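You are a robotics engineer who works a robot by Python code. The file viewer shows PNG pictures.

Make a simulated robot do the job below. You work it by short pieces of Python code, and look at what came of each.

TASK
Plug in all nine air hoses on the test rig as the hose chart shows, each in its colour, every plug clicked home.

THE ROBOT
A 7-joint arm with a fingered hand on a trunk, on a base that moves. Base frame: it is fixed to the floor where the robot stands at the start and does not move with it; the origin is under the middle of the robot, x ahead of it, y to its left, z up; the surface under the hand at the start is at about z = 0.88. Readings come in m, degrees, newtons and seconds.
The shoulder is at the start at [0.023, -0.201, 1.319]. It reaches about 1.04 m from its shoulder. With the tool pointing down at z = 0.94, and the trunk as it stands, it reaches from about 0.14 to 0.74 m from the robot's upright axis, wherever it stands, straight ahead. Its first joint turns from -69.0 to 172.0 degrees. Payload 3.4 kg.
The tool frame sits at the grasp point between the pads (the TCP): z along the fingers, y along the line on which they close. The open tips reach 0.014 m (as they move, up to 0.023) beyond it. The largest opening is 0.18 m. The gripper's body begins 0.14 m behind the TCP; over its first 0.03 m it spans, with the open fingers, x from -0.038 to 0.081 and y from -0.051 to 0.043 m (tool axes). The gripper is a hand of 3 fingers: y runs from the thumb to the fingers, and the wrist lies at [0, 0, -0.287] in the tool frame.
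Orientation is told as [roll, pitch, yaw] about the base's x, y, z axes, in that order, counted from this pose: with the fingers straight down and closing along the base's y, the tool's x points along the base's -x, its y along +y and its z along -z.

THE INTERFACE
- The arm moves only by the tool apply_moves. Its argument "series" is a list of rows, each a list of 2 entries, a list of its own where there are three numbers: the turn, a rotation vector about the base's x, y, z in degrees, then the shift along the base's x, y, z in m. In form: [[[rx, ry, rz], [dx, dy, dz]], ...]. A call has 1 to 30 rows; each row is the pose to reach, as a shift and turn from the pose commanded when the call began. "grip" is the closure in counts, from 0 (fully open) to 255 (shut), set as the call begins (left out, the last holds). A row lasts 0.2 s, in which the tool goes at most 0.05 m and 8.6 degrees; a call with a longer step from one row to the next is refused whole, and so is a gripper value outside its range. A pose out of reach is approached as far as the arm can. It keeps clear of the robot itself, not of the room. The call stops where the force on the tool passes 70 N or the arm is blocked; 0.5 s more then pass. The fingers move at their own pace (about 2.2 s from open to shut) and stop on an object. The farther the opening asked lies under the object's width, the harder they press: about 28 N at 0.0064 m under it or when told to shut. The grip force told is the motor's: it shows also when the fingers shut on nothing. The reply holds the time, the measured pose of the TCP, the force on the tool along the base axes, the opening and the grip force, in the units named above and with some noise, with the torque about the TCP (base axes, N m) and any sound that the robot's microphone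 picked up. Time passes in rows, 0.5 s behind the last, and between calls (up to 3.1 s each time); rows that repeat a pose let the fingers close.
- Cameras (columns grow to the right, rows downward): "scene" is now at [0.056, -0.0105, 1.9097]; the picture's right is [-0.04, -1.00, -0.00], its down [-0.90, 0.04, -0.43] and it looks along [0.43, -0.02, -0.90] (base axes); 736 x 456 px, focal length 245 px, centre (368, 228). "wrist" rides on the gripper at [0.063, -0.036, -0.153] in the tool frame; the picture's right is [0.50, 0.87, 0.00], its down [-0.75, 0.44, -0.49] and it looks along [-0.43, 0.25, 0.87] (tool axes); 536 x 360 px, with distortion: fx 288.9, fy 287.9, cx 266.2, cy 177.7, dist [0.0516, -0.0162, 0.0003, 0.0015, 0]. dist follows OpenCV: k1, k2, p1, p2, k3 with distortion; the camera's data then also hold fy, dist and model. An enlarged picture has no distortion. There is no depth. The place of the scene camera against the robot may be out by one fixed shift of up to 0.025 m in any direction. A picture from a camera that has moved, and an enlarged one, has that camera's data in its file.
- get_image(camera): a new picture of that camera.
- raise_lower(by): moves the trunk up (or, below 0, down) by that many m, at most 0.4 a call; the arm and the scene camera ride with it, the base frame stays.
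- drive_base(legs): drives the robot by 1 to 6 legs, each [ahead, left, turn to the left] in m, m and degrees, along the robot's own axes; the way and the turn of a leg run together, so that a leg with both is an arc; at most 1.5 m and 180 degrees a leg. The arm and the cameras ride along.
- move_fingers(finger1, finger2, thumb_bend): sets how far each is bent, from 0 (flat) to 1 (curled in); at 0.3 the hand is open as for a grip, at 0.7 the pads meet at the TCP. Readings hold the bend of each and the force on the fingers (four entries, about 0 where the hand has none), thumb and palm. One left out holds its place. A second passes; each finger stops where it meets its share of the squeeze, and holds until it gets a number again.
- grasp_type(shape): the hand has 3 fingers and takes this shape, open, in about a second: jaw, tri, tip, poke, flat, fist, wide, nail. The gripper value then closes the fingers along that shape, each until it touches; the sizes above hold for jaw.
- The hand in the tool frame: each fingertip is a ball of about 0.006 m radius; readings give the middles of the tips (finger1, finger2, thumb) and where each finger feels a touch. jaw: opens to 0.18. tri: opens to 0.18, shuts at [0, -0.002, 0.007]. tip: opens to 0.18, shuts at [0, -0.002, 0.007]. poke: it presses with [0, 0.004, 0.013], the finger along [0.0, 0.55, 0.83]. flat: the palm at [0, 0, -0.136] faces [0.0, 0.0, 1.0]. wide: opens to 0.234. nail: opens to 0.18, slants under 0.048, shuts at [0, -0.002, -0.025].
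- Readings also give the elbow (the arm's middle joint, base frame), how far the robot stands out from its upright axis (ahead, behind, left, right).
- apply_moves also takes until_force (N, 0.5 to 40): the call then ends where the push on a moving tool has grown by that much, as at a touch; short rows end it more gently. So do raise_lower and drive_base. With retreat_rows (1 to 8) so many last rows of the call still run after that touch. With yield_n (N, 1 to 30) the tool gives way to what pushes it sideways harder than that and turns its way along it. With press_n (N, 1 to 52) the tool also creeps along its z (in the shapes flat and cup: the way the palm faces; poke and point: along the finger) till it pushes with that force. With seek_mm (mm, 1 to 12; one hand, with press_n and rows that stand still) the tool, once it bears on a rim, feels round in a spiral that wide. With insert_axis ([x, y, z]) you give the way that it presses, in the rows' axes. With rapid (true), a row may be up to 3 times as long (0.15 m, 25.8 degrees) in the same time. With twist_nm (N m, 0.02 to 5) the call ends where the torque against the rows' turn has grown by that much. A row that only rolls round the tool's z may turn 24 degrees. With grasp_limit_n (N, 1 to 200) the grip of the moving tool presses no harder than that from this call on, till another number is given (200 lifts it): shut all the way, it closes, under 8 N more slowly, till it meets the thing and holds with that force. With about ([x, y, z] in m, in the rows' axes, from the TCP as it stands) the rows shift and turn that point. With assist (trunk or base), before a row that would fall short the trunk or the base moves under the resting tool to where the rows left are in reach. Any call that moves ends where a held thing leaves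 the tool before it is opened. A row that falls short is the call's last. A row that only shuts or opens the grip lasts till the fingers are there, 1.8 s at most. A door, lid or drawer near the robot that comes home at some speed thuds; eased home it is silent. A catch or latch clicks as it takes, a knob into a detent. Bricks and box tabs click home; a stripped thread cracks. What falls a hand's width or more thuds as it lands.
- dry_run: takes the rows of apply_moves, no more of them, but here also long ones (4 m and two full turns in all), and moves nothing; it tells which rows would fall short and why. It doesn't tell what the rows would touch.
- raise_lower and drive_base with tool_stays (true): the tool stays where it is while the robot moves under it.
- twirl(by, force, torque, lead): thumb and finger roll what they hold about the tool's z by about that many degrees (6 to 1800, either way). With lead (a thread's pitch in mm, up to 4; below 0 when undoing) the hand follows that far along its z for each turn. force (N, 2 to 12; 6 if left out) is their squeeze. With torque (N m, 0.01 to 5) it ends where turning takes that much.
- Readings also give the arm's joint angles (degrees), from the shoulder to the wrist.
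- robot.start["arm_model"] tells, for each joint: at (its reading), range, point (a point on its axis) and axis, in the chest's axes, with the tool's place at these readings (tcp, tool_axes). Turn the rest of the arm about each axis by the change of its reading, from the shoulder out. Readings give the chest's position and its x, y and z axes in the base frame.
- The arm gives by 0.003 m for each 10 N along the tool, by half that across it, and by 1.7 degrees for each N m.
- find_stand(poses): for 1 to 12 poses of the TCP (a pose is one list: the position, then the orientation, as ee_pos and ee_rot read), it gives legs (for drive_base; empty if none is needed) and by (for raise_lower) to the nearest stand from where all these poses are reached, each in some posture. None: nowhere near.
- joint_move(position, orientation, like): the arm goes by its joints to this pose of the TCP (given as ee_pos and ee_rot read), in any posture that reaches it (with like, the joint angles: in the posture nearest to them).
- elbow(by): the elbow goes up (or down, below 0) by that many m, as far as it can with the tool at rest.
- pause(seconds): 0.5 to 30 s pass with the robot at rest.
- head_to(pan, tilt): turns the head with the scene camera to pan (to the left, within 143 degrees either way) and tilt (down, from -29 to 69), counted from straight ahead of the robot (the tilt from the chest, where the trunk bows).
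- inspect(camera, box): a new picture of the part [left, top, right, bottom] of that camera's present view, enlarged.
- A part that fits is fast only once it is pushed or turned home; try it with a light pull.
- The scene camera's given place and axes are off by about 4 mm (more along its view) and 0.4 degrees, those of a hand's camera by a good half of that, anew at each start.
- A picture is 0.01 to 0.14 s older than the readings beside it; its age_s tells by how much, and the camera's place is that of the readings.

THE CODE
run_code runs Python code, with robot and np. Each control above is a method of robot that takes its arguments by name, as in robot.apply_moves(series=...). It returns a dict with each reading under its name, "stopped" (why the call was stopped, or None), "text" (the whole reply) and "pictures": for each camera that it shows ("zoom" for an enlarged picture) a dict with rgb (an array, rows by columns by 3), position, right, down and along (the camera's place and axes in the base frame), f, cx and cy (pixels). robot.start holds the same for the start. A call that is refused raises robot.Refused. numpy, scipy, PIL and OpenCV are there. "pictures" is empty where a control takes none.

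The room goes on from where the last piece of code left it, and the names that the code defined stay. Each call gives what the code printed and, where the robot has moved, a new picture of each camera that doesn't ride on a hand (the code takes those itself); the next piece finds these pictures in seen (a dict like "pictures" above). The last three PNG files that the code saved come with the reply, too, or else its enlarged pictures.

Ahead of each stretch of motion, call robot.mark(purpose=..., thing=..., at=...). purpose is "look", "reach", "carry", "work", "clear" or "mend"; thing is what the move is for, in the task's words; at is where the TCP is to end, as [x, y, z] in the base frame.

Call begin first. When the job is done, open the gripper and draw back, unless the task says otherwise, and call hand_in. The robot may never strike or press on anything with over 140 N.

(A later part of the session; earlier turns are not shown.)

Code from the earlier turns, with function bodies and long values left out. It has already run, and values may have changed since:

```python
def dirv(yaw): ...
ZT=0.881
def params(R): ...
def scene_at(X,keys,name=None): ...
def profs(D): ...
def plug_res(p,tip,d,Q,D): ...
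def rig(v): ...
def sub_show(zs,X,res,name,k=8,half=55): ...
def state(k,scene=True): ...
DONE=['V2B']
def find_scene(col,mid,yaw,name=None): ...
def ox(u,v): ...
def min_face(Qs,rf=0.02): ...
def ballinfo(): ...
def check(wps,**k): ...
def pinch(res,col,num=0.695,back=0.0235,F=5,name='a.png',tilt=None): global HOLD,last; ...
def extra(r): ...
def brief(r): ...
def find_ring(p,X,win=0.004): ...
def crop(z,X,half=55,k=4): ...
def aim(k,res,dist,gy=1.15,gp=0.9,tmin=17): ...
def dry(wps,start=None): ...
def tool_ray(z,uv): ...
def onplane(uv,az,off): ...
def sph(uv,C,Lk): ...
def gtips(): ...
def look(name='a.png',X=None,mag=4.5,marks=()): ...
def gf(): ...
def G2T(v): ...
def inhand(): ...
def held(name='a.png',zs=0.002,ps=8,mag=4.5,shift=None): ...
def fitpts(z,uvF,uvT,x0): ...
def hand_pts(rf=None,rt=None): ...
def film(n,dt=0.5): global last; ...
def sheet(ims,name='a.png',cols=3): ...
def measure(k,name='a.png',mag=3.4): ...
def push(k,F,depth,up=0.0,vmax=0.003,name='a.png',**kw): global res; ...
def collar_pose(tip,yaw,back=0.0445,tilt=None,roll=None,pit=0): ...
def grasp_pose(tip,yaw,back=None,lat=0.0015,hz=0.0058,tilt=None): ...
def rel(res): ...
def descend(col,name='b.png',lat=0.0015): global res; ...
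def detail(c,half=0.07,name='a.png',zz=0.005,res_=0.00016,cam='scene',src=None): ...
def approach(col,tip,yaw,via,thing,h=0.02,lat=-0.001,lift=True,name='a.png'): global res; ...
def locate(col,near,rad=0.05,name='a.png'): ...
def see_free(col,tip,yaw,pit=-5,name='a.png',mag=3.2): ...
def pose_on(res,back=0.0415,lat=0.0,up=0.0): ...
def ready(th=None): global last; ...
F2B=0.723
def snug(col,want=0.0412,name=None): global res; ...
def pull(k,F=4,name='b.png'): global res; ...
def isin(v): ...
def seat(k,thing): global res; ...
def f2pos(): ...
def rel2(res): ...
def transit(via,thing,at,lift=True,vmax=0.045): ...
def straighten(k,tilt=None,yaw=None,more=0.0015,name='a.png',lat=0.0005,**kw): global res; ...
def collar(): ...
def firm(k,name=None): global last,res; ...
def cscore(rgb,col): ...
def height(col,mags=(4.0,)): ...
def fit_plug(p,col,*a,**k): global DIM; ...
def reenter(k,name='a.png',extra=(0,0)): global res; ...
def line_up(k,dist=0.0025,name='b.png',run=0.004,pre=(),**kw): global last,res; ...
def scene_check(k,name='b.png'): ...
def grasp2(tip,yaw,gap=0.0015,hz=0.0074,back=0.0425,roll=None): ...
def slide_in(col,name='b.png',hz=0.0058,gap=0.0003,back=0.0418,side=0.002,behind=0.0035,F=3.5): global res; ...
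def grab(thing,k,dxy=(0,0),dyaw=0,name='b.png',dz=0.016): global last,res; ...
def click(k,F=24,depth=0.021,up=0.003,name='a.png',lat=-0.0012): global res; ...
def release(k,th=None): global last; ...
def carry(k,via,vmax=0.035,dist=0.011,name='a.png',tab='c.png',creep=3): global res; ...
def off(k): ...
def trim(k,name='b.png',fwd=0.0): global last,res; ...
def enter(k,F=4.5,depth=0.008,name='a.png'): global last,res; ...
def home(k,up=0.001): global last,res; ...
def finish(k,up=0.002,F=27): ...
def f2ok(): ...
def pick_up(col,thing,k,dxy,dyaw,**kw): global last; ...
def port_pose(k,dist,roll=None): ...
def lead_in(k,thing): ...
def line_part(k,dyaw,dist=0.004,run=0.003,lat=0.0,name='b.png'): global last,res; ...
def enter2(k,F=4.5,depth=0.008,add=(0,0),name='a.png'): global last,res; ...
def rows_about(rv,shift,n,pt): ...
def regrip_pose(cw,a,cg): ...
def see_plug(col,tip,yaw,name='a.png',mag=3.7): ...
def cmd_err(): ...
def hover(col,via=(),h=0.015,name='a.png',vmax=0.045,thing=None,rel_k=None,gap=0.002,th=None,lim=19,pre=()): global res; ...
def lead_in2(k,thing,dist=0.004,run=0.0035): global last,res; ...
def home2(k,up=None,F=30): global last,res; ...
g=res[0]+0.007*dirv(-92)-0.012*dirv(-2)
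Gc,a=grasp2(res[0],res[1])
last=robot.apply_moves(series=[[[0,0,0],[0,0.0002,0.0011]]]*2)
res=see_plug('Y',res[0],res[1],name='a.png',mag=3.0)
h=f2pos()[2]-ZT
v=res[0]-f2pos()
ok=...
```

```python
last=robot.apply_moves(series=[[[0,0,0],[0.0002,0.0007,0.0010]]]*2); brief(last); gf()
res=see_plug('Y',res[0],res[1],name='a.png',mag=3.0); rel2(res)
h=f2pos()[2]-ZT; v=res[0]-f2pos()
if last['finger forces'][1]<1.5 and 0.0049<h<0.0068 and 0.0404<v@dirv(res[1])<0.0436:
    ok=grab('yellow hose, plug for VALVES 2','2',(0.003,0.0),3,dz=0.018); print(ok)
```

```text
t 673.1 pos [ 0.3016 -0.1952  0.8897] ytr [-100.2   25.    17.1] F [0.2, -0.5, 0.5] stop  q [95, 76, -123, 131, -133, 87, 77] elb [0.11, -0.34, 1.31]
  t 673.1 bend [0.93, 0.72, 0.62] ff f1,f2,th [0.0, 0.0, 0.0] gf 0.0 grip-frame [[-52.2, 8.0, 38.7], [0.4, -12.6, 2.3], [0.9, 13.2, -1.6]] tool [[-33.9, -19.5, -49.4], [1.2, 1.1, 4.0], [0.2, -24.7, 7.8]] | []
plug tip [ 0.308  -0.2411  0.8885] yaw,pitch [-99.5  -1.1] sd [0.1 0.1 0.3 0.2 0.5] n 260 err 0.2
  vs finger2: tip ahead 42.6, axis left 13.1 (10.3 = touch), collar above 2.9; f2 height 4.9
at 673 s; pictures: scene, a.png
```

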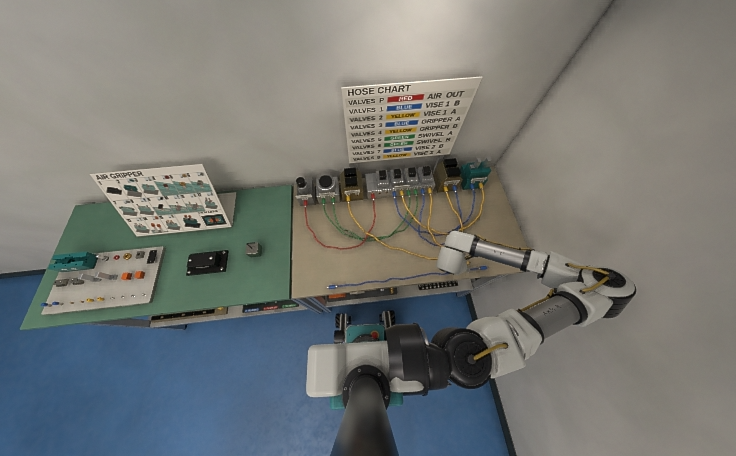

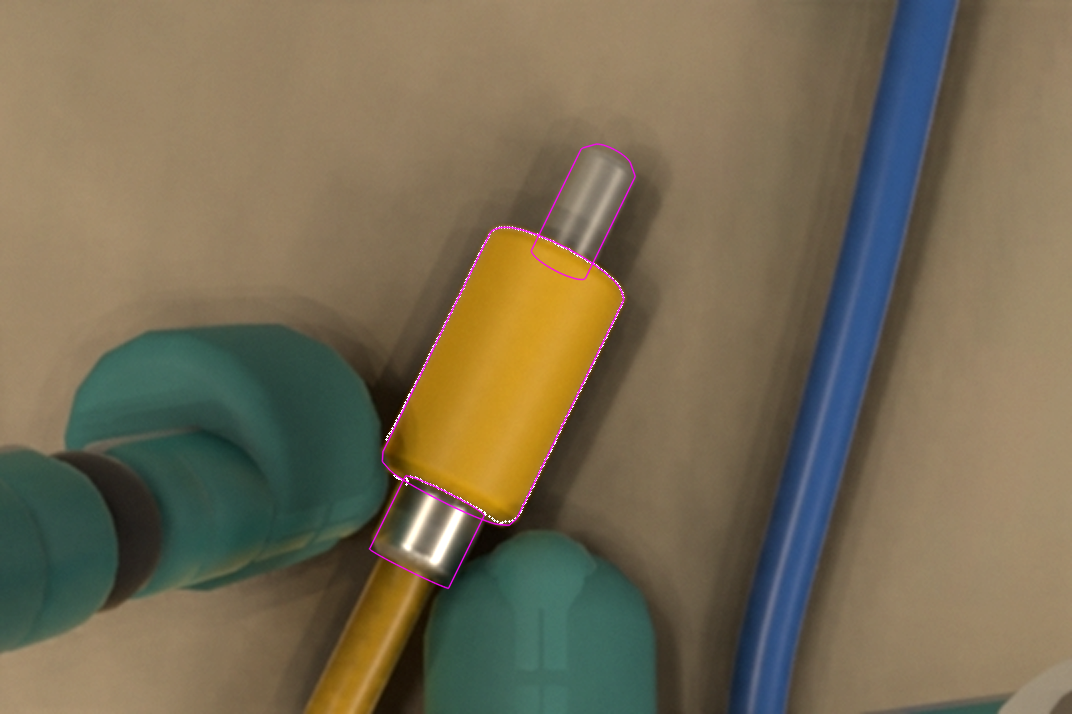

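```python
ok=grab('yellow hose, plug for VALVES 2','2',(0.003,0.0),3,dz=0.018); print(ok)
```

```text
t 674.1 bend [0.93, 0.72, 0.68] ff f1,f2,th [0.1, 6.6, 6.1] gf 6.5 grip-frame [[-52.2, 8.0, 38.7], [-0.2, -12.6, 1.8], [1.2, 2.8, -2.9]] tool [[-33.9, -19.5, -49.4], [0.5, 1.1, 4.3], [0.0, -14.3, 9.1]] | ['touch: [-, [-0.0009, -0.0009, 0.0057], [0.0009, -0.0097, 0.0079]]']
t 675.4 pos [ 0.3046 -0.1956  0.9079] ytr [-97.   25.1  13.8] F [0.8, 0.0, -1.9] stop  q [98, 78, -122, 131, -129, 88, 70] elb [0.1, -0.34, 1.31]
  t 675.4 bend [0.93, 0.72, 0.68] ff f1,f2,th [0.0, 6.2, 6.3] gf 6.4 grip-frame [[-52.2, 8.0, 38.7], [-0.2, -12.6, 1.8], [1.3, 3.3, -3.4]] tool [[-33.9, -19.5, -49.4], [0.5, 1.1, 4.3], [-0.1, -14.8, 9.6]] | ['touch: [-, [0.0002, -0.0019, 0.0059], [0.0002, -0.011, 0.0083]]']
plug tip [ 0.3015 -0.2399  0.9056] yaw,pitch [-104.     0.2] sd [0.1 0.1 0.4 0.2 1.1] n 215 err 0.08
  in hand: tip [41.9 -9.7  0.4] yaw -6.7 pitch -1.2
  collar in the grip frame [ 0.7 -4.9  1.3]
True
at 675 s; pictures: scene, b.png
```

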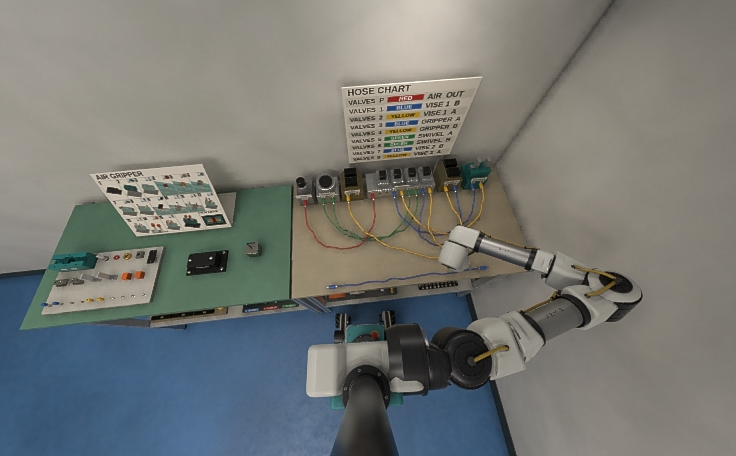

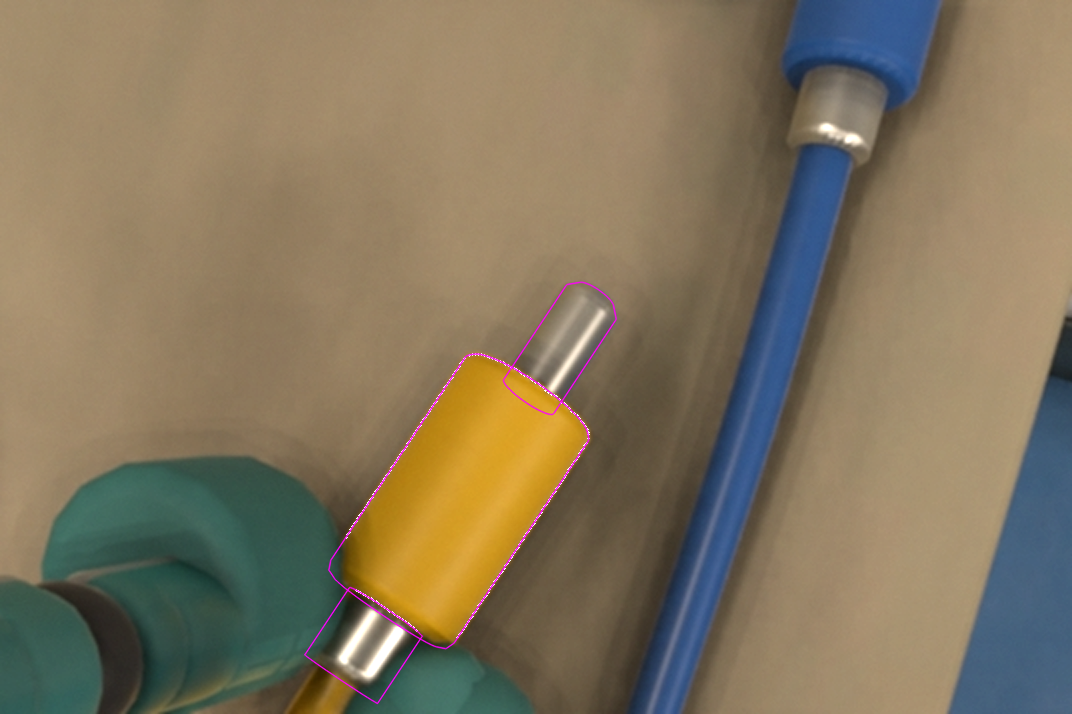

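```python
ok=carry('2',[(0.39,-0.192,0.950,-73,4),(0.485,-0.150,0.968,-44,6),(0.540,-0.065,0.968,-16,6),(0.556,0.035,0.955,5,3)],vmax=0.032,creep=2.5); print(ok)
```

```text
20 rows; face room 31 mm; every row is in reach
t 679.8 pos [0.6044 0.0812 0.9303] ytr [10.5 21.8  8.6] F [-0.1, -0.9, -0.4] stop  q [97, 43, -118, 88, -91, 44, -52] elb [0.29, -0.22, 1.34]
  t 679.8 bend [0.93, 0.72, 0.68] ff f1,f2,th [0.1, 6.0, 6.3] gf 6.3 grip-frame [[-52.2, 8.0, 38.7], [-0.2, -12.6, 1.8], [1.3, 3.3, -3.4]] tool [[-33.9, -19.5, -49.4], [0.5, 1.1, 4.3], [-0.1, -14.8, 9.6]] | ['touch: [-, [0.0001, -0.0024, 0.0066], [-0.0004, -0.0115, 0.0075]]']
  rings ['2'] camera shift [ 1.3 -0.   0. ] res [ 0. -0.]
plug tip [0.6488 0.0923 0.9271] yaw,pitch [4.8 2. ] sd [0.1 0.1 0.4 0.2 1.1] n 200 err 0.19
  in hand: tip [42.2 -9.   2.1] yaw -5.4 pitch 3.0
  => to port (fwd,left,up) [ 9.8  0.7 -0.9] yaw err 1.3 pitch 2.0
  collar in the grip frame [ 0.9 -5.2 -0.1]
True
at 680 s; pictures: scene, c.png, a.png
```

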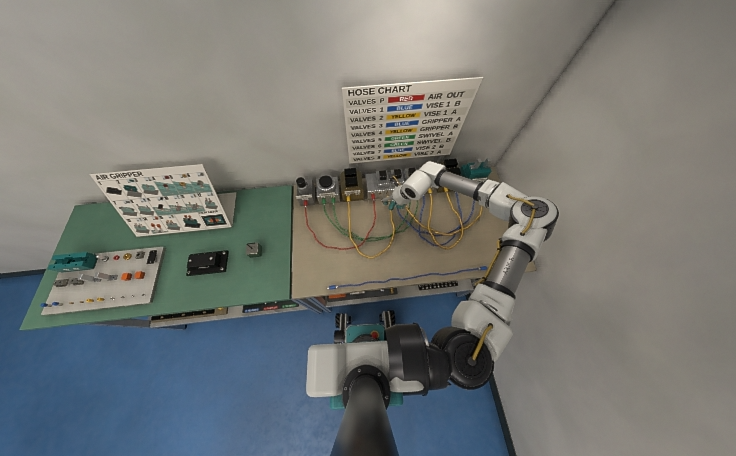

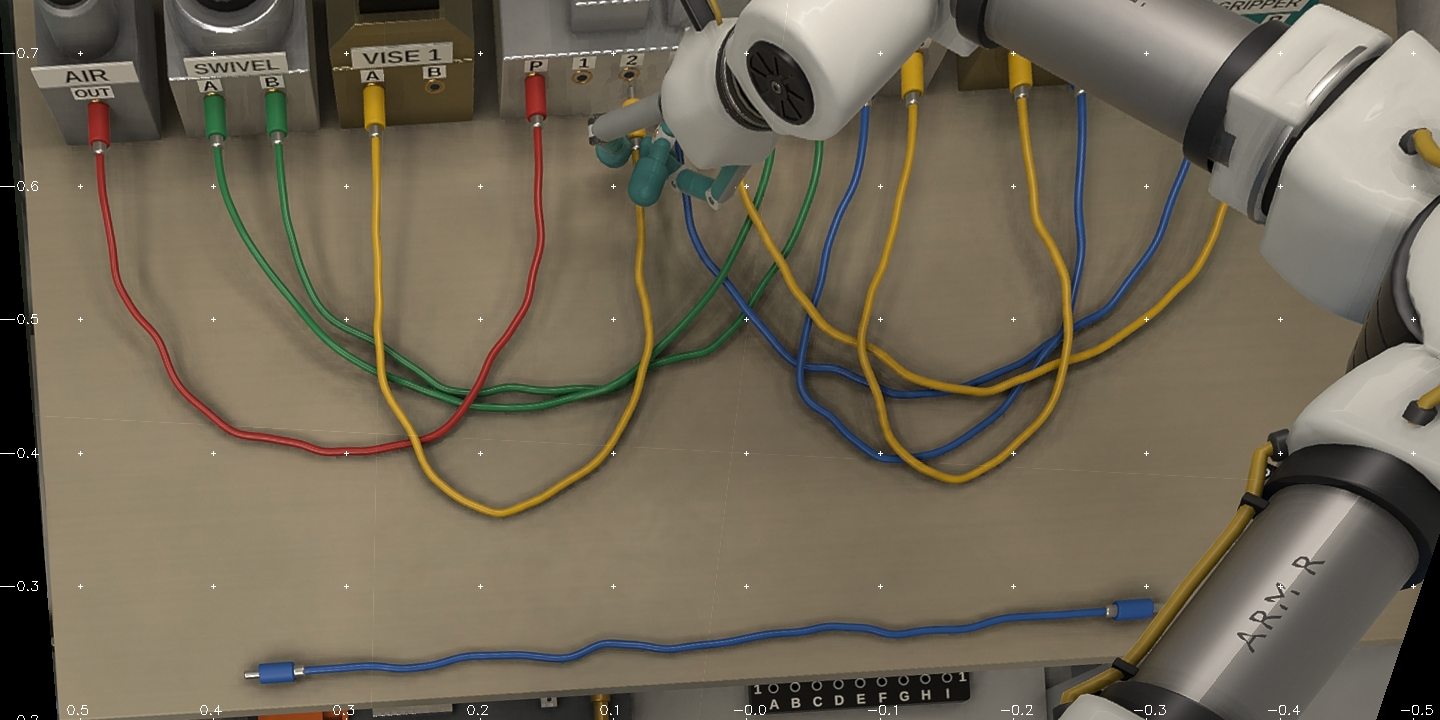

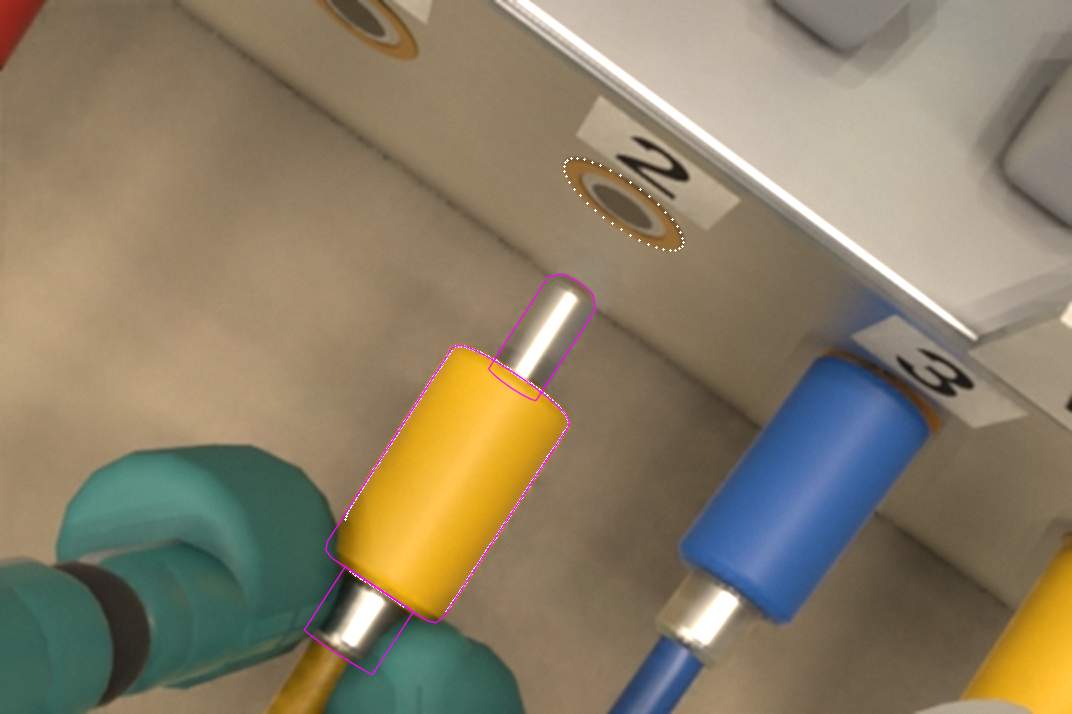

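```python
ok=lead_in2('2','yellow hose, plug for VALVES 2'); print(ok)
if ok: print(home2('2')); print(DONE)
```

```text
t 680.8 pos [0.6111 0.0842 0.9301] ytr [ 8.8 19.6  7.7] F [-0.1, 0.0, -0.9] stop  q [97, 41, -118, 86, -89, 47, -52] elb [0.3, -0.2, 1.34]
  t 680.8 bend [0.93, 0.72, 0.68] ff f1,f2,th [0.0, 6.1, 6.2] gf 5.8 grip-frame [[-52.2, 8.0, 38.7], [-0.2, -12.6, 1.8], [1.3, 3.3, -3.4]] tool [[-33.9, -19.5, -49.4], [0.5, 1.1, 4.3], [-0.1, -14.8, 9.6]] | ['touch: [-, [0.0003, -0.002, 0.0057], [-0.0003, -0.0115, 0.0078]]']
  rings ['1', '2'] camera shift [ 0.1 -0.6  0.3] res [-0.7 -0.6  0.3  0.3]
plug tip [0.6546 0.0937 0.9257] yaw,pitch [3.7 1. ] sd [0.1 0.1 0.5 0.2 1.2] n 199 err 0.17
  in hand: tip [42.2 -8.9  2.4] yaw -5.0 pitch 4.0
  => to port (fwd,left,up) [ 3.9 -0.3  0.5] yaw err 0.1 pitch 1.0
  collar in the grip frame [ 1.  -5.3 -0.5]
  play [ 1.1  0.9 -0.9]
t 682.8 pos [0.6195 0.0854 0.9313] ytr [ 8.8 19.6  7.7] F [0.0, 0.7, 0.5] stop stopped in row 6: the force on the tool changed by as much a q [97, 40, -117, 84, -88, 47, -54] elb [0.3, -0.2, 1.34]
  t 682.8 bend [0.93, 0.71, 0.68] ff f1,f2,th [0.0, 6.4, 7.0] gf 7.1 grip-frame [[-52.2, 8.0, 38.7], [-2.3, -12.7, 0.7], [1.3, 3.3, -3.4]] tool [[-33.9, -19.5, -49.4], [-1.9, 1.2, 4.5], [-0.1, -14.8, 9.6]] | ['touch: [-, [-0.0014, -0.0021, 0.006], [0.0002, -0.0121, 0.0079]]']
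  rings ['1'] camera shift [0.5 0.  0. ] res [ 0. -0.]
plug tip [0.6623 0.094  0.9263] yaw,pitch [0.7 0.8] sd [0.1 0.1 0.5 0.2 1.2] n 189 err 0.16
  in hand: tip [ 41.1 -10.3   2.2] yaw -7.9 pitch 4.3
  => to port (fwd,left,up) [-3.8 -0.2 -0.1] yaw err -2.8 pitch 0.8
  collar in the grip frame [ 0.1 -4.5 -0.9]
True
t 683.6 pos [0.6194 0.0849 0.9317] ytr [ 8.8 19.5  7.7] F [-3.5, -1.4, -0.1] stop  q [97, 40, -117, 83, -88, 47, -54] elb [0.3, -0.2, 1.34]
  t 684.6 bend [0.93, 0.71, 0.69] ff f1,f2,th [0.0, 10.3, 11.8] gf 11.1 grip-frame [[-52.2, 8.0, 38.7], [-0.0, -18.1, 0.3], [0.6, -2.4, -2.0]] tool [[-33.9, -19.5, -49.4], [0.1, 6.6, 5.7], [-0.2, -9.1, 8.1]] | ['touch: [-, [-0.0001, 0.004, 0.005], [0.0004, -0.0061, 0.0068]]']
  rings ['1'] camera shift [0.5 0.2 0. ] res [ 0. -0.]
plug tip [0.6629 0.0942 0.9262] yaw,pitch [9.6 0.1] sd [0.1 0.1 0.5 0.2 1.3] n 197 err 0.13
  in hand: tip [ 41.8 -10.3   1.8] yaw 0.8 pitch 2.5
  => to port (fwd,left,up) [-4.4 -0.3 -0. ] yaw err 6.1 pitch 0.1
  collar in the grip frame [  0.3 -10.9   0. ]
  collar height with the tip on the axis -0.0
t 686.8 pos [0.6303 0.0878 0.9314] ytr [ 9.2 18.4  7.7] F [-27.2, -0.9, 0.3] stop  q [95, 38, -116, 79, -85, 49, -58] elb [0.31, -0.19, 1.33]
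  >> heard: snap
  t 686.8 bend [0.93, 0.71, 0.68] ff f1,f2,th [0.1, 14.6, 26.5] gf 20.4 grip-frame [[-52.2, 8.0, 38.7], [-3.4, -15.8, 0.0], [1.2, 0.4, -2.0]] tool [[-33.9, -19.5, -49.4], [-3.1, 4.3, 4.7], [0.4, -11.9, 8.3]] | ['touch: [-, [-0.0015, -0.0001, 0.0058], [0.0009, -0.01, 0.0079]]']
plug tip [0.6707 0.0951 0.9253] yaw,pitch [3.1 0.4] sd [0.1 0.1 0.5 0.2 1.2] n 176 err 0.09
  in hand: tip [ 38.6 -11.7   2. ] yaw -6.0 pitch 4.8
  => to port (fwd,left,up) [-12.2  -0.8   0.9] yaw err -0.4 pitch 0.4
t 688.3 pos [0.6265 0.0847 0.9316] ytr [ 8.7 19.9  7.8] F [6.8, 1.0, -1.6] stop  q [96, 40, -116, 82, -88, 47, -54] elb [0.3, -0.2, 1.34]
  >> mean force: [4.86, 0.61, -1.02]
  t 688.3 bend [0.93, 0.72, 0.69] ff f1,f2,th [0.0, 12.0, 13.0] gf 12.6 grip-frame [[-52.2, 8.0, 38.7], [-0.6, -13.1, 0.9], [1.2, 0.4, -2.0]] tool [[-33.9, -19.5, -49.4], [-0.2, 1.6, 5.0], [0.4, -11.9, 8.3]] | ['touch: [-, [0.0006, -0.0011, 0.0055], [0.0012, -0.0102, 0.0085]]']
  rings ['1'] camera shift [0.9 0.9 0. ] res [-0.  -0.1]
plug tip [0.6703 0.0945 0.9257] yaw,pitch [ 3.5 -0.4] sd [0.1 0.1 0.6 0.2 1.2] n 185 err 0.09
  in hand: tip [ 41.8 -10.1   1. ] yaw -5.2 pitch 2.4
  => to port (fwd,left,up) [-11.8  -0.2   0.5] yaw err -0.1 pitch -0.4
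depth after pull 11.8 mm force [6.8, 1.0, -1.6]
True
['V2B', '6', 'V2A', '8', '7', '5', '3', 'GA', 'P', 'SB', 'SA', 'AIR', 'GB', '4', 'V1A', '2']
at 688 s; pictures: scene, c.png, b.png, a.png
```

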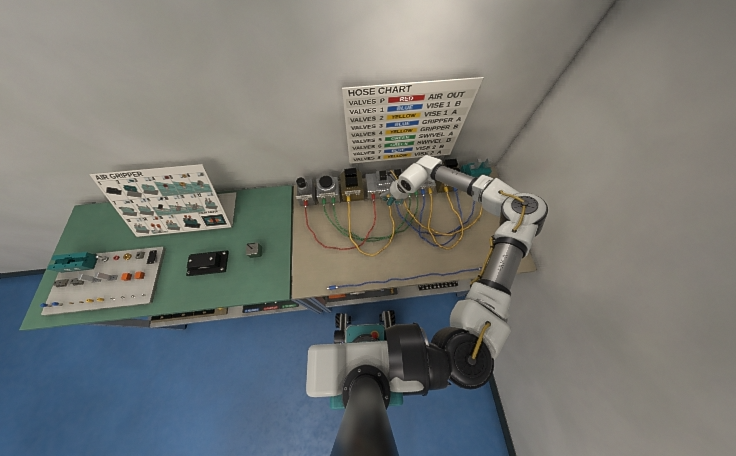

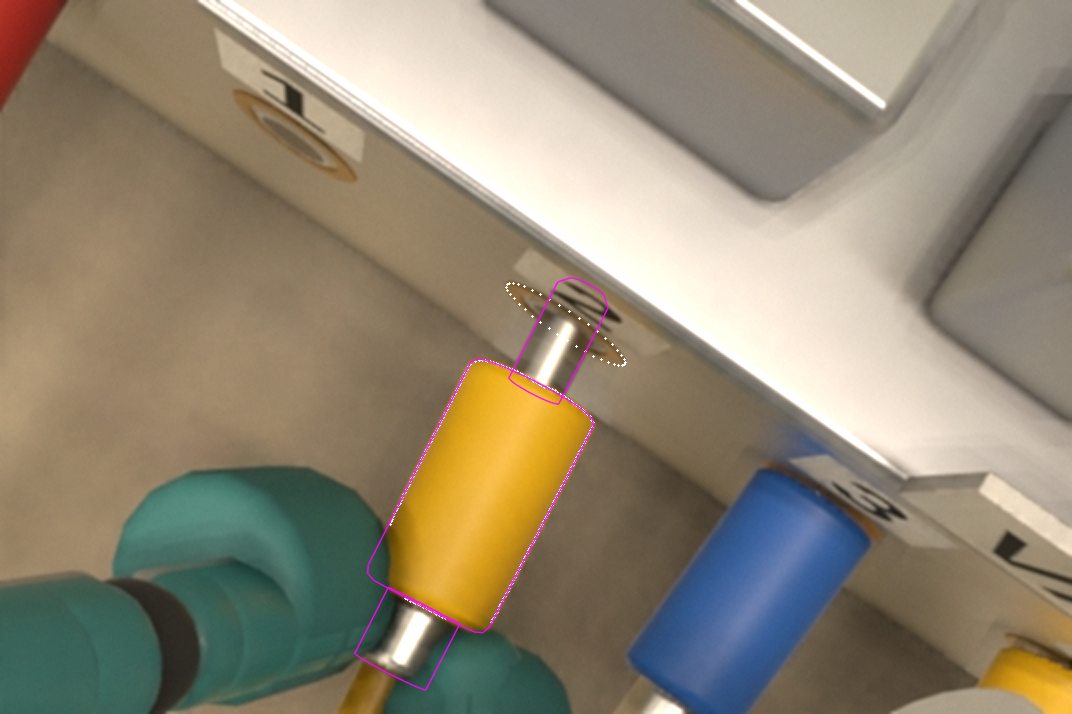

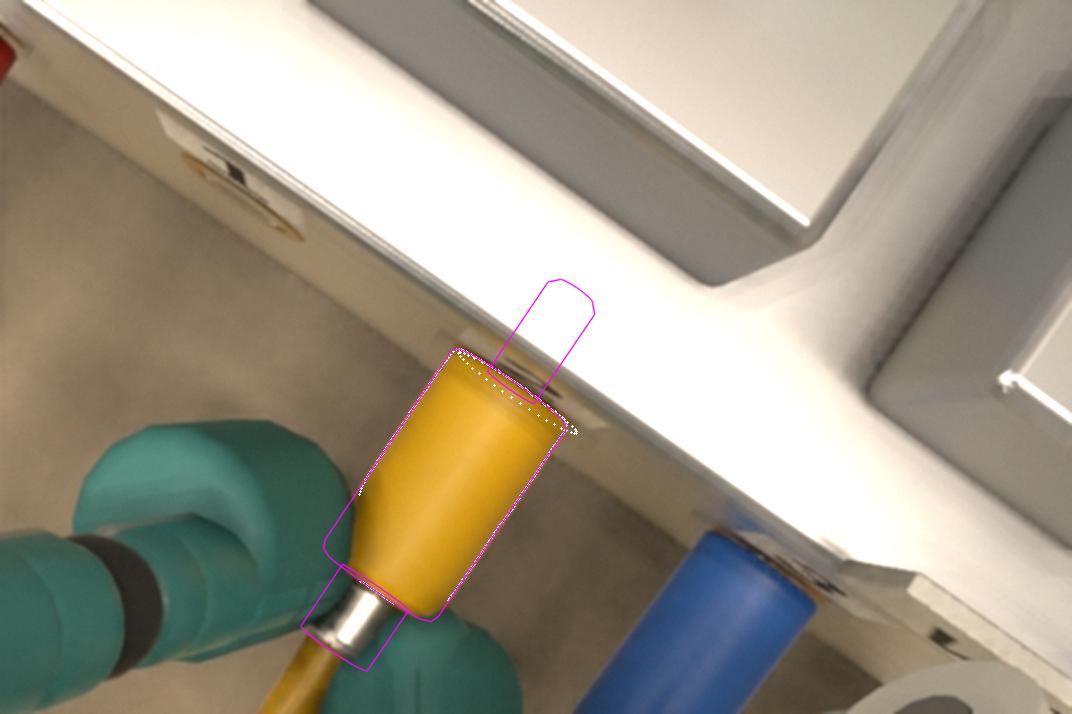

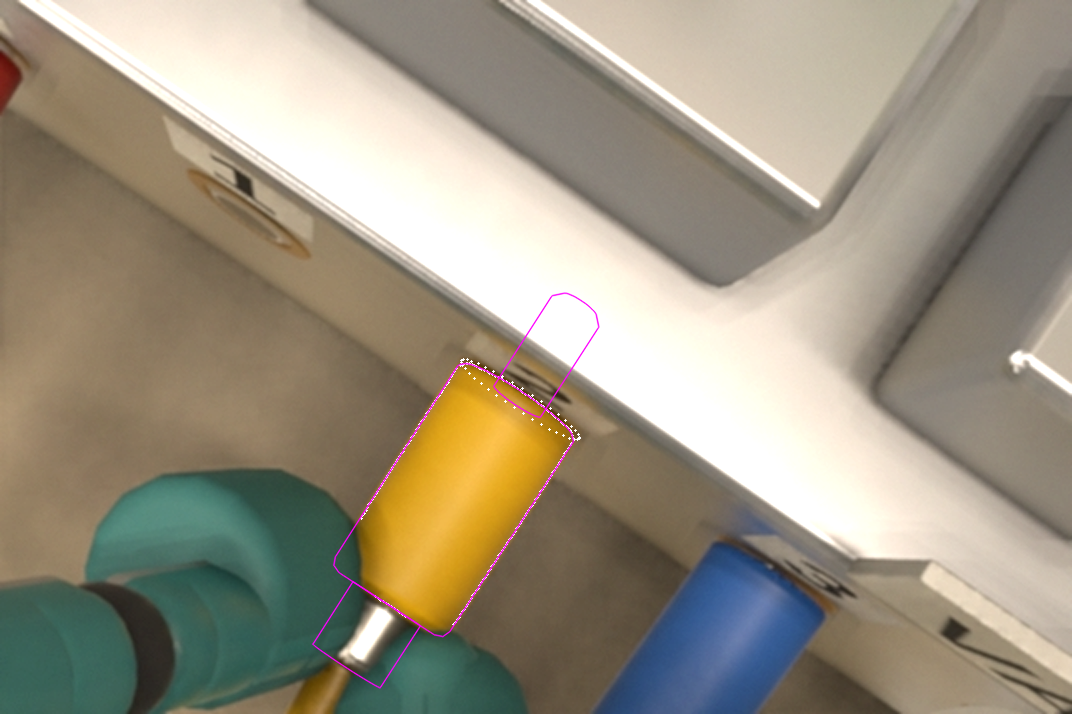

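```python
res=find_scene('B',(0.235,0.353),92,'c.png'); print(res)
ok=hover('B',[(0.57,0.09,0.98,13,8),(0.42,0.19,0.985,55,12),(0.285,0.275,0.955,89,16)],thing='blue hose, plug for VISE 1 B',rel_k='2'); print(ok)
```

```text
plug tip [0.2333 0.3768 0.8884] yaw,pitch [94.2 -0. ] sd [0.1 0.  0.1 0.2 0.2] n 272 err 0.51
(array([0.23334223, 0.37675153, 0.88838336]), np.float64(94.15609270013924), np.float64(-0.0005193960258433456))
18 rows; face room 11 mm; every row is in reach
  t 689.7 bend [0.93, 0.72, 0.61] ff f1,f2,th [0.0, 0.5, 0.0] gf 0.5 grip-frame [[-52.2, 8.0, 38.7], [2.7, -15.7, 0.9], [0.4, 15.8, -1.8]] tool [[-33.9, -19.5, -49.4], [2.8, 4.2, 6.2], [-0.3, -27.3, 7.8]] | ['touch: [-, [0.0018, -0.0008, 0.0067], -]']
t 693.8 pos [0.2507 0.3317 0.909 ] ytr [93.7 24.8 17.2] F [1.1, 1.1, 0.0] stop  q [85, 26, -114, 109, -78, 47, -108] elb [0.34, -0.12, 1.28]
  t 693.8 bend [0.93, 0.72, 0.62] ff f1,f2,th [0.0, 0.0, 0.1] gf 0.0 grip-frame [[-52.2, 8.0, 38.7], [0.1, -11.4, 1.6], [1.5, 14.3, -2.0]] tool [[-33.9, -19.5, -49.4], [0.7, -0.1, 4.6], [0.6, -25.8, 8.4]] | []
plug tip [0.2347 0.3767 0.889 ] yaw,pitch [94.2 -0.4] sd [0.1 0.1 0.4 0.2 0.6] n 294 err 0.14
  vs finger2: tip ahead 44.4, axis left 11.9 (10.3 = touch), collar above -15.8; f2 height 24.2
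True
at 694 s; pictures: scene, c.png, a.png
```

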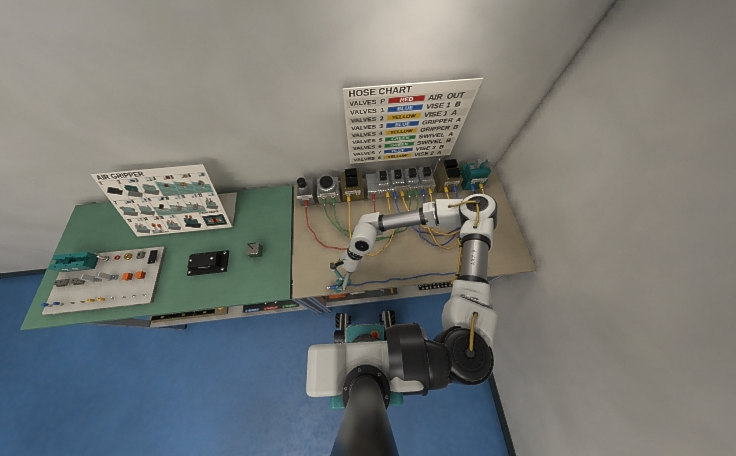

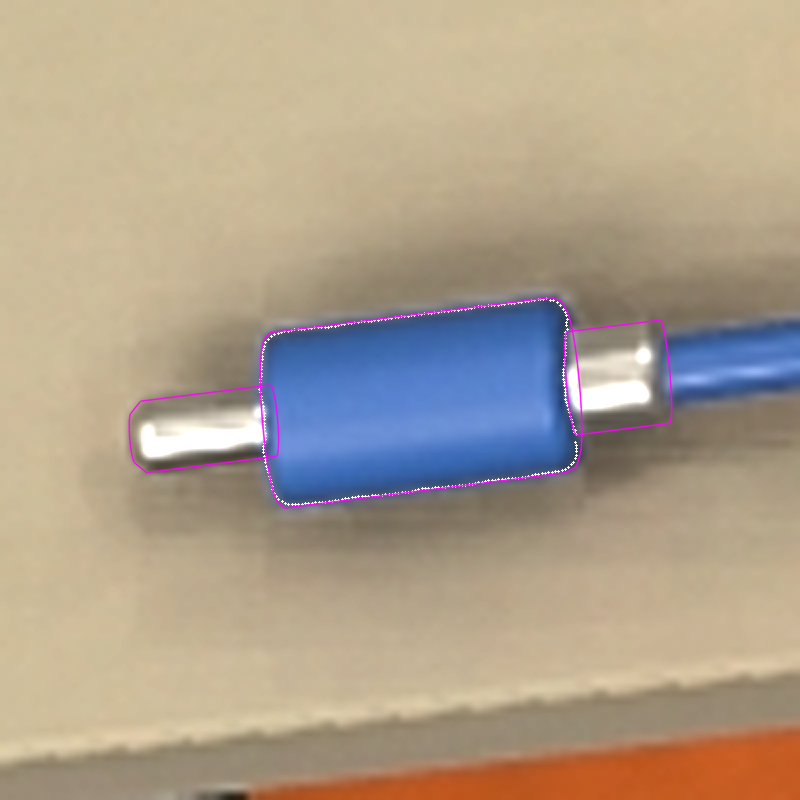

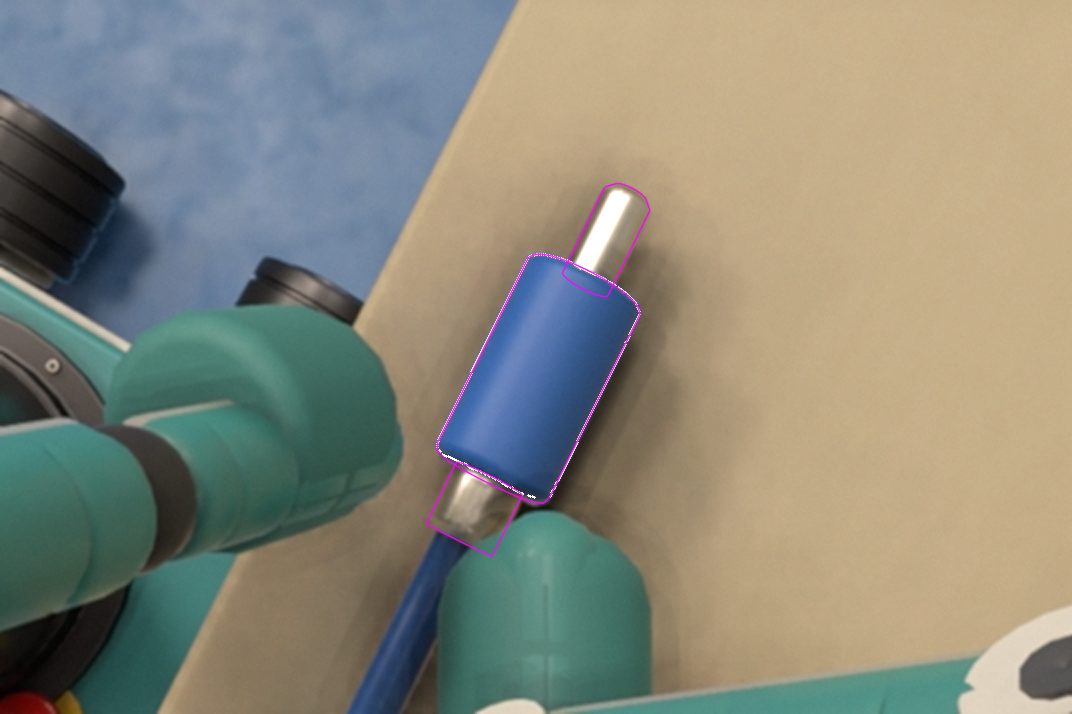

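```python
print(f2ok())
if not f2ok(): last=robot.move_fingers(finger2=F2B)
ok=slide_in('B',hz=0.0052,back=0.0405,name='a.png'); print(ok)
if ok and f2pos()[2]-ZT<0.0069 and last['finger forces'][1]<1.2: ok=grab('blue hose, plug for VISE 1 B','V1B',(0.005,0.001),-2,dz=0.018); print(ok)
```

```text
True
t 695.9 pos [0.2495 0.3372 0.8897] ytr [94.2 25.1 16.8] F [0.1, -0.2, 2.9] stop  q [84, 25, -115, 108, -80, 45, -108] elb [0.34, -0.11, 1.27]
  t 695.9 bend [0.93, 0.72, 0.62] ff f1,f2,th [0.0, 2.9, 0.1] gf 1.1 grip-frame [[-52.2, 8.0, 38.7], [0.8, -10.9, 2.7], [1.5, 14.3, -2.0]] tool [[-33.9, -19.5, -49.4], [1.7, -0.6, 3.8], [0.6, -25.8, 8.4]] | ['touch: [-, [-0.0046, 0.007, 0.0046], -]']
plug tip [0.2323 0.3784 0.8891] yaw,pitch [96.5 -0.4] sd [0.1 0.1 0.3 0.2 0.6] n 245 err 0.11
  in hand: tip [39.7  1.8 -1.4] yaw 2.1 pitch -4.2
  vs finger2: tip ahead 41.2, axis left 11.7 (10.3 = touch), collar above 3.5; f2 height 4.9
False
at 696 s; pictures: scene, a.png
```

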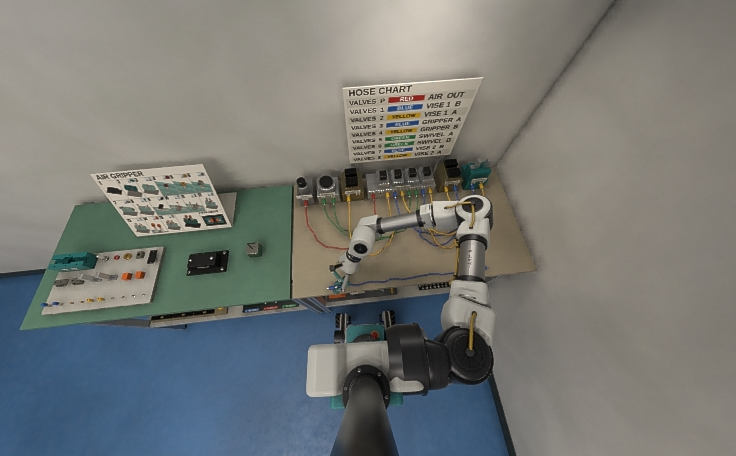

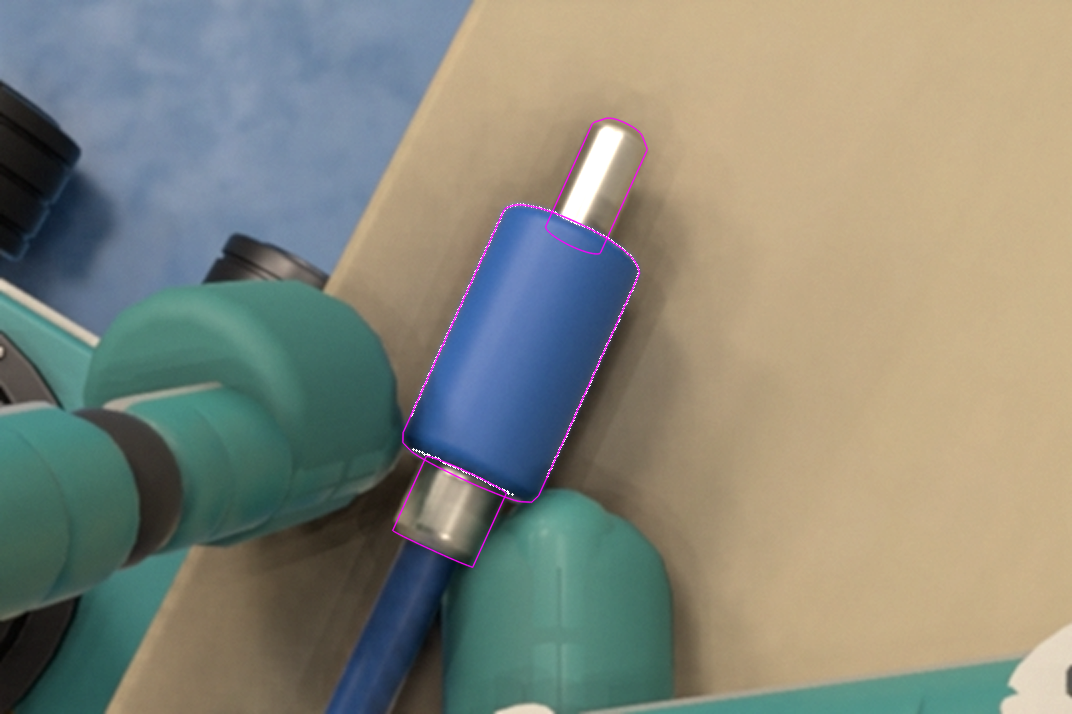

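```python
d=-0.0014*dirv(res[1])+np.array([0,0,0.0019])
last=robot.apply_moves(series=[[[0,0,0],d.round(5).tolist()]]*2); brief(last); gf()
res=see_plug('B',res[0],res[1],name='a.png',mag=3.0); rel2(res)
h=f2pos()[2]-ZT; v=res[0]-f2pos()
if last['finger forces'][1]<1.2 and 0.0048<h<0.0068 and 0.0412<v@dirv(res[1])<0.0436:
    ok=grab('blue hose, plug for VISE 1 B','V1B',(0.005,0.001),-2,dz=0.018); print(ok)
```

```text
t 696.9 pos [0.2491 0.3357 0.8904] ytr [94.4 25.3 17. ] F [-0.2, 0.0, 0.0] stop  q [84, 25, -115, 108, -79, 45, -108] elb [0.34, -0.11, 1.27]
  t 696.9 bend [0.93, 0.72, 0.62] ff f1,f2,th [0.0, 0.0, 0.1] gf 0.0 grip-frame [[-52.2, 8.0, 38.7], [-1.5, -12.1, 1.6], [1.5, 14.3, -2.0]] tool [[-33.9, -19.5, -49.4], [-0.8, 0.6, 4.0], [0.6, -25.8, 8.4]] | []
plug tip [0.2323 0.3786 0.8884] yaw,pitch [95.9 -0.6] sd [0.1 0.1 0.3 0.2 0.6] n 270 err 0.09
  vs finger2: tip ahead 42.7, axis left 11.6 (10.3 = touch), collar above 2.1; f2 height 5.6
  t 698.4 bend [0.93, 0.72, 0.68] ff f1,f2,th [0.0, 4.2, 5.2] gf 5.2 grip-frame [[-52.2, 8.0, 38.7], [-0.3, -15.0, 1.9], [1.5, 2.4, -2.7]] tool [[-33.9, -19.5, -49.4], [0.4, 3.5, 4.1], [0.4, -13.9, 9.1]] | ['touch: [-, [-0.0002, -0.0009, 0.0056], [0.0014, -0.0102, 0.0078]]']
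t 700.0 pos [0.2544 0.3355 0.9073] ytr [92.4 25.1 13.7] F [0.2, -0.4, -0.6] stop  q [87, 26, -115, 112, -84, 44, -102] elb [0.35, -0.12, 1.28]
  t 700.0 bend [0.93, 0.72, 0.68] ff f1,f2,th [0.0, 7.0, 6.5] gf 6.7 grip-frame [[-52.2, 8.0, 38.7], [-0.8, -12.5, 2.2], [1.0, 3.4, -3.0]] tool [[-33.9, -19.5, -49.4], [0.1, 1.0, 3.7], [-0.2, -14.9, 9.2]] | ['touch: [-, [-0.0008, -0.0022, 0.0054], [-0.0001, -0.0108, 0.0094]]']
plug tip [0.2516 0.3791 0.9058] yaw,pitch [83.3  2.9] sd [0.1 0.1 0.5 0.2 1.1] n 201 err 0.09
  in hand: tip [ 41.3 -11.    1.6] yaw -8.2 pitch 1.9
  collar in the grip frame [ 0.2 -5.1  0.2]
True
at 700 s; pictures: scene, a.png, b.png
```

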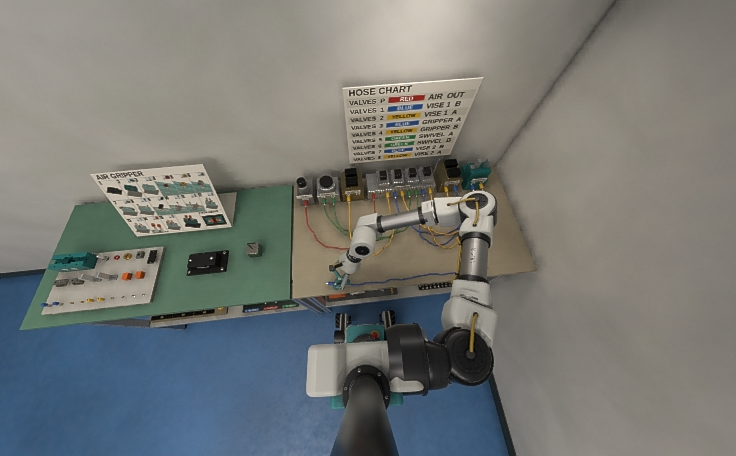

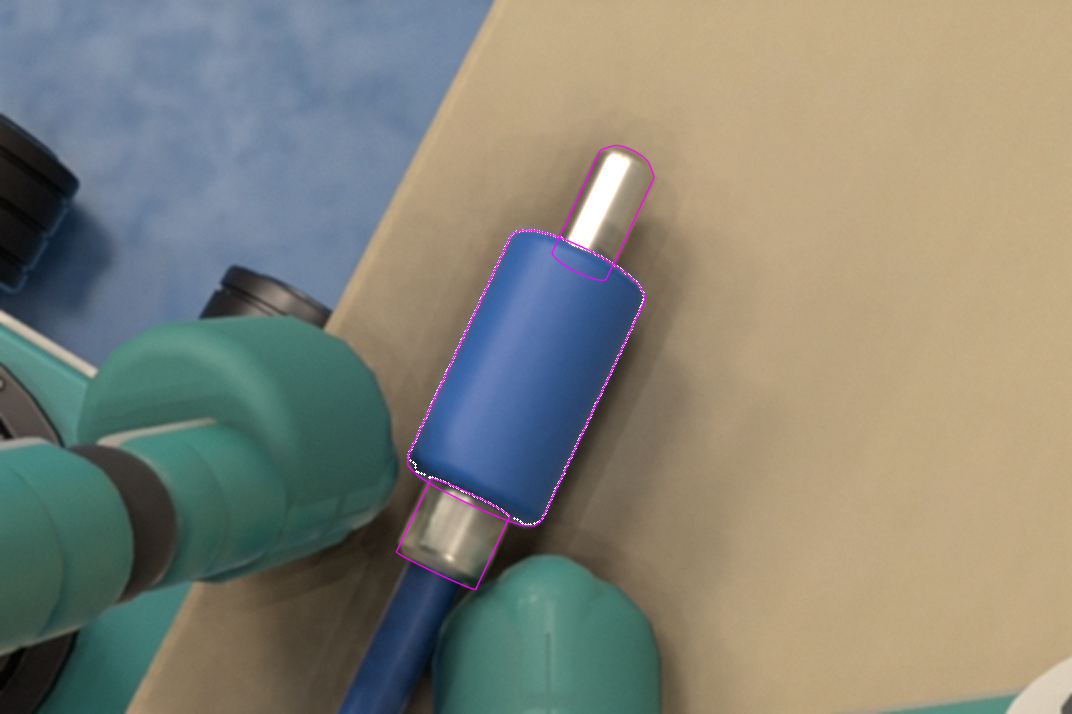

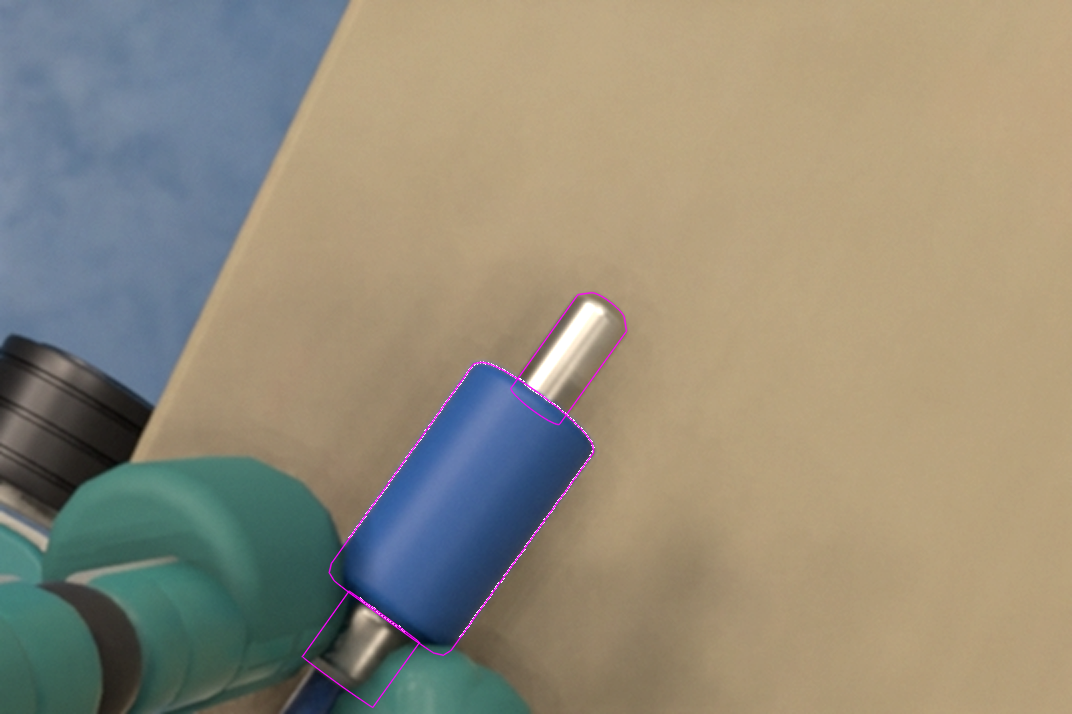

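```python
ok=carry('V1B',[(0.308,0.338,0.952,82,4),(0.41,0.315,0.972,57,6),(0.515,0.262,0.958,28,4)],vmax=0.03,creep=2.5); print(ok)
```

```text
16 rows; face room 25 mm; every row is in reach
t 703.7 pos [0.5953 0.225  0.9297] ytr [11.6 18.7  8.2] F [-0.8, 0.4, -0.4] stop  q [92, 27, -110, 83, -95, 52, -41] elb [0.34, -0.12, 1.32]
  t 703.7 bend [0.93, 0.72, 0.68] ff f1,f2,th [0.0, 7.3, 6.5] gf 7.1 grip-frame [[-52.2, 8.0, 38.7], [-0.8, -12.5, 2.2], [1.0, 3.4, -3.0]] tool [[-33.9, -19.5, -49.4], [0.1, 1.0, 3.7], [-0.2, -14.9, 9.2]] | ['touch: [-, [-0.0009, -0.0016, 0.0071], [0.0007, -0.0113, 0.0084]]']
  rings ['V1B'] camera shift [ 0.6 -1.   0. ] res [0. 0.]
plug tip [0.6381 0.2349 0.9249] yaw,pitch [4.8 0.6] sd [0.1 0.1 0.5 0.2 1.1] n 189 err 0.16
  in hand: tip [ 41.4 -10.    3. ] yaw -6.7 pitch 4.9
  => to port (fwd,left,up) [11.7 -1.9  1.3] yaw err 1.2 pitch 0.6
  collar in the grip frame [ 0.4 -5.2 -0.5]
True
at 704 s; pictures: scene, c.png, a.png
```

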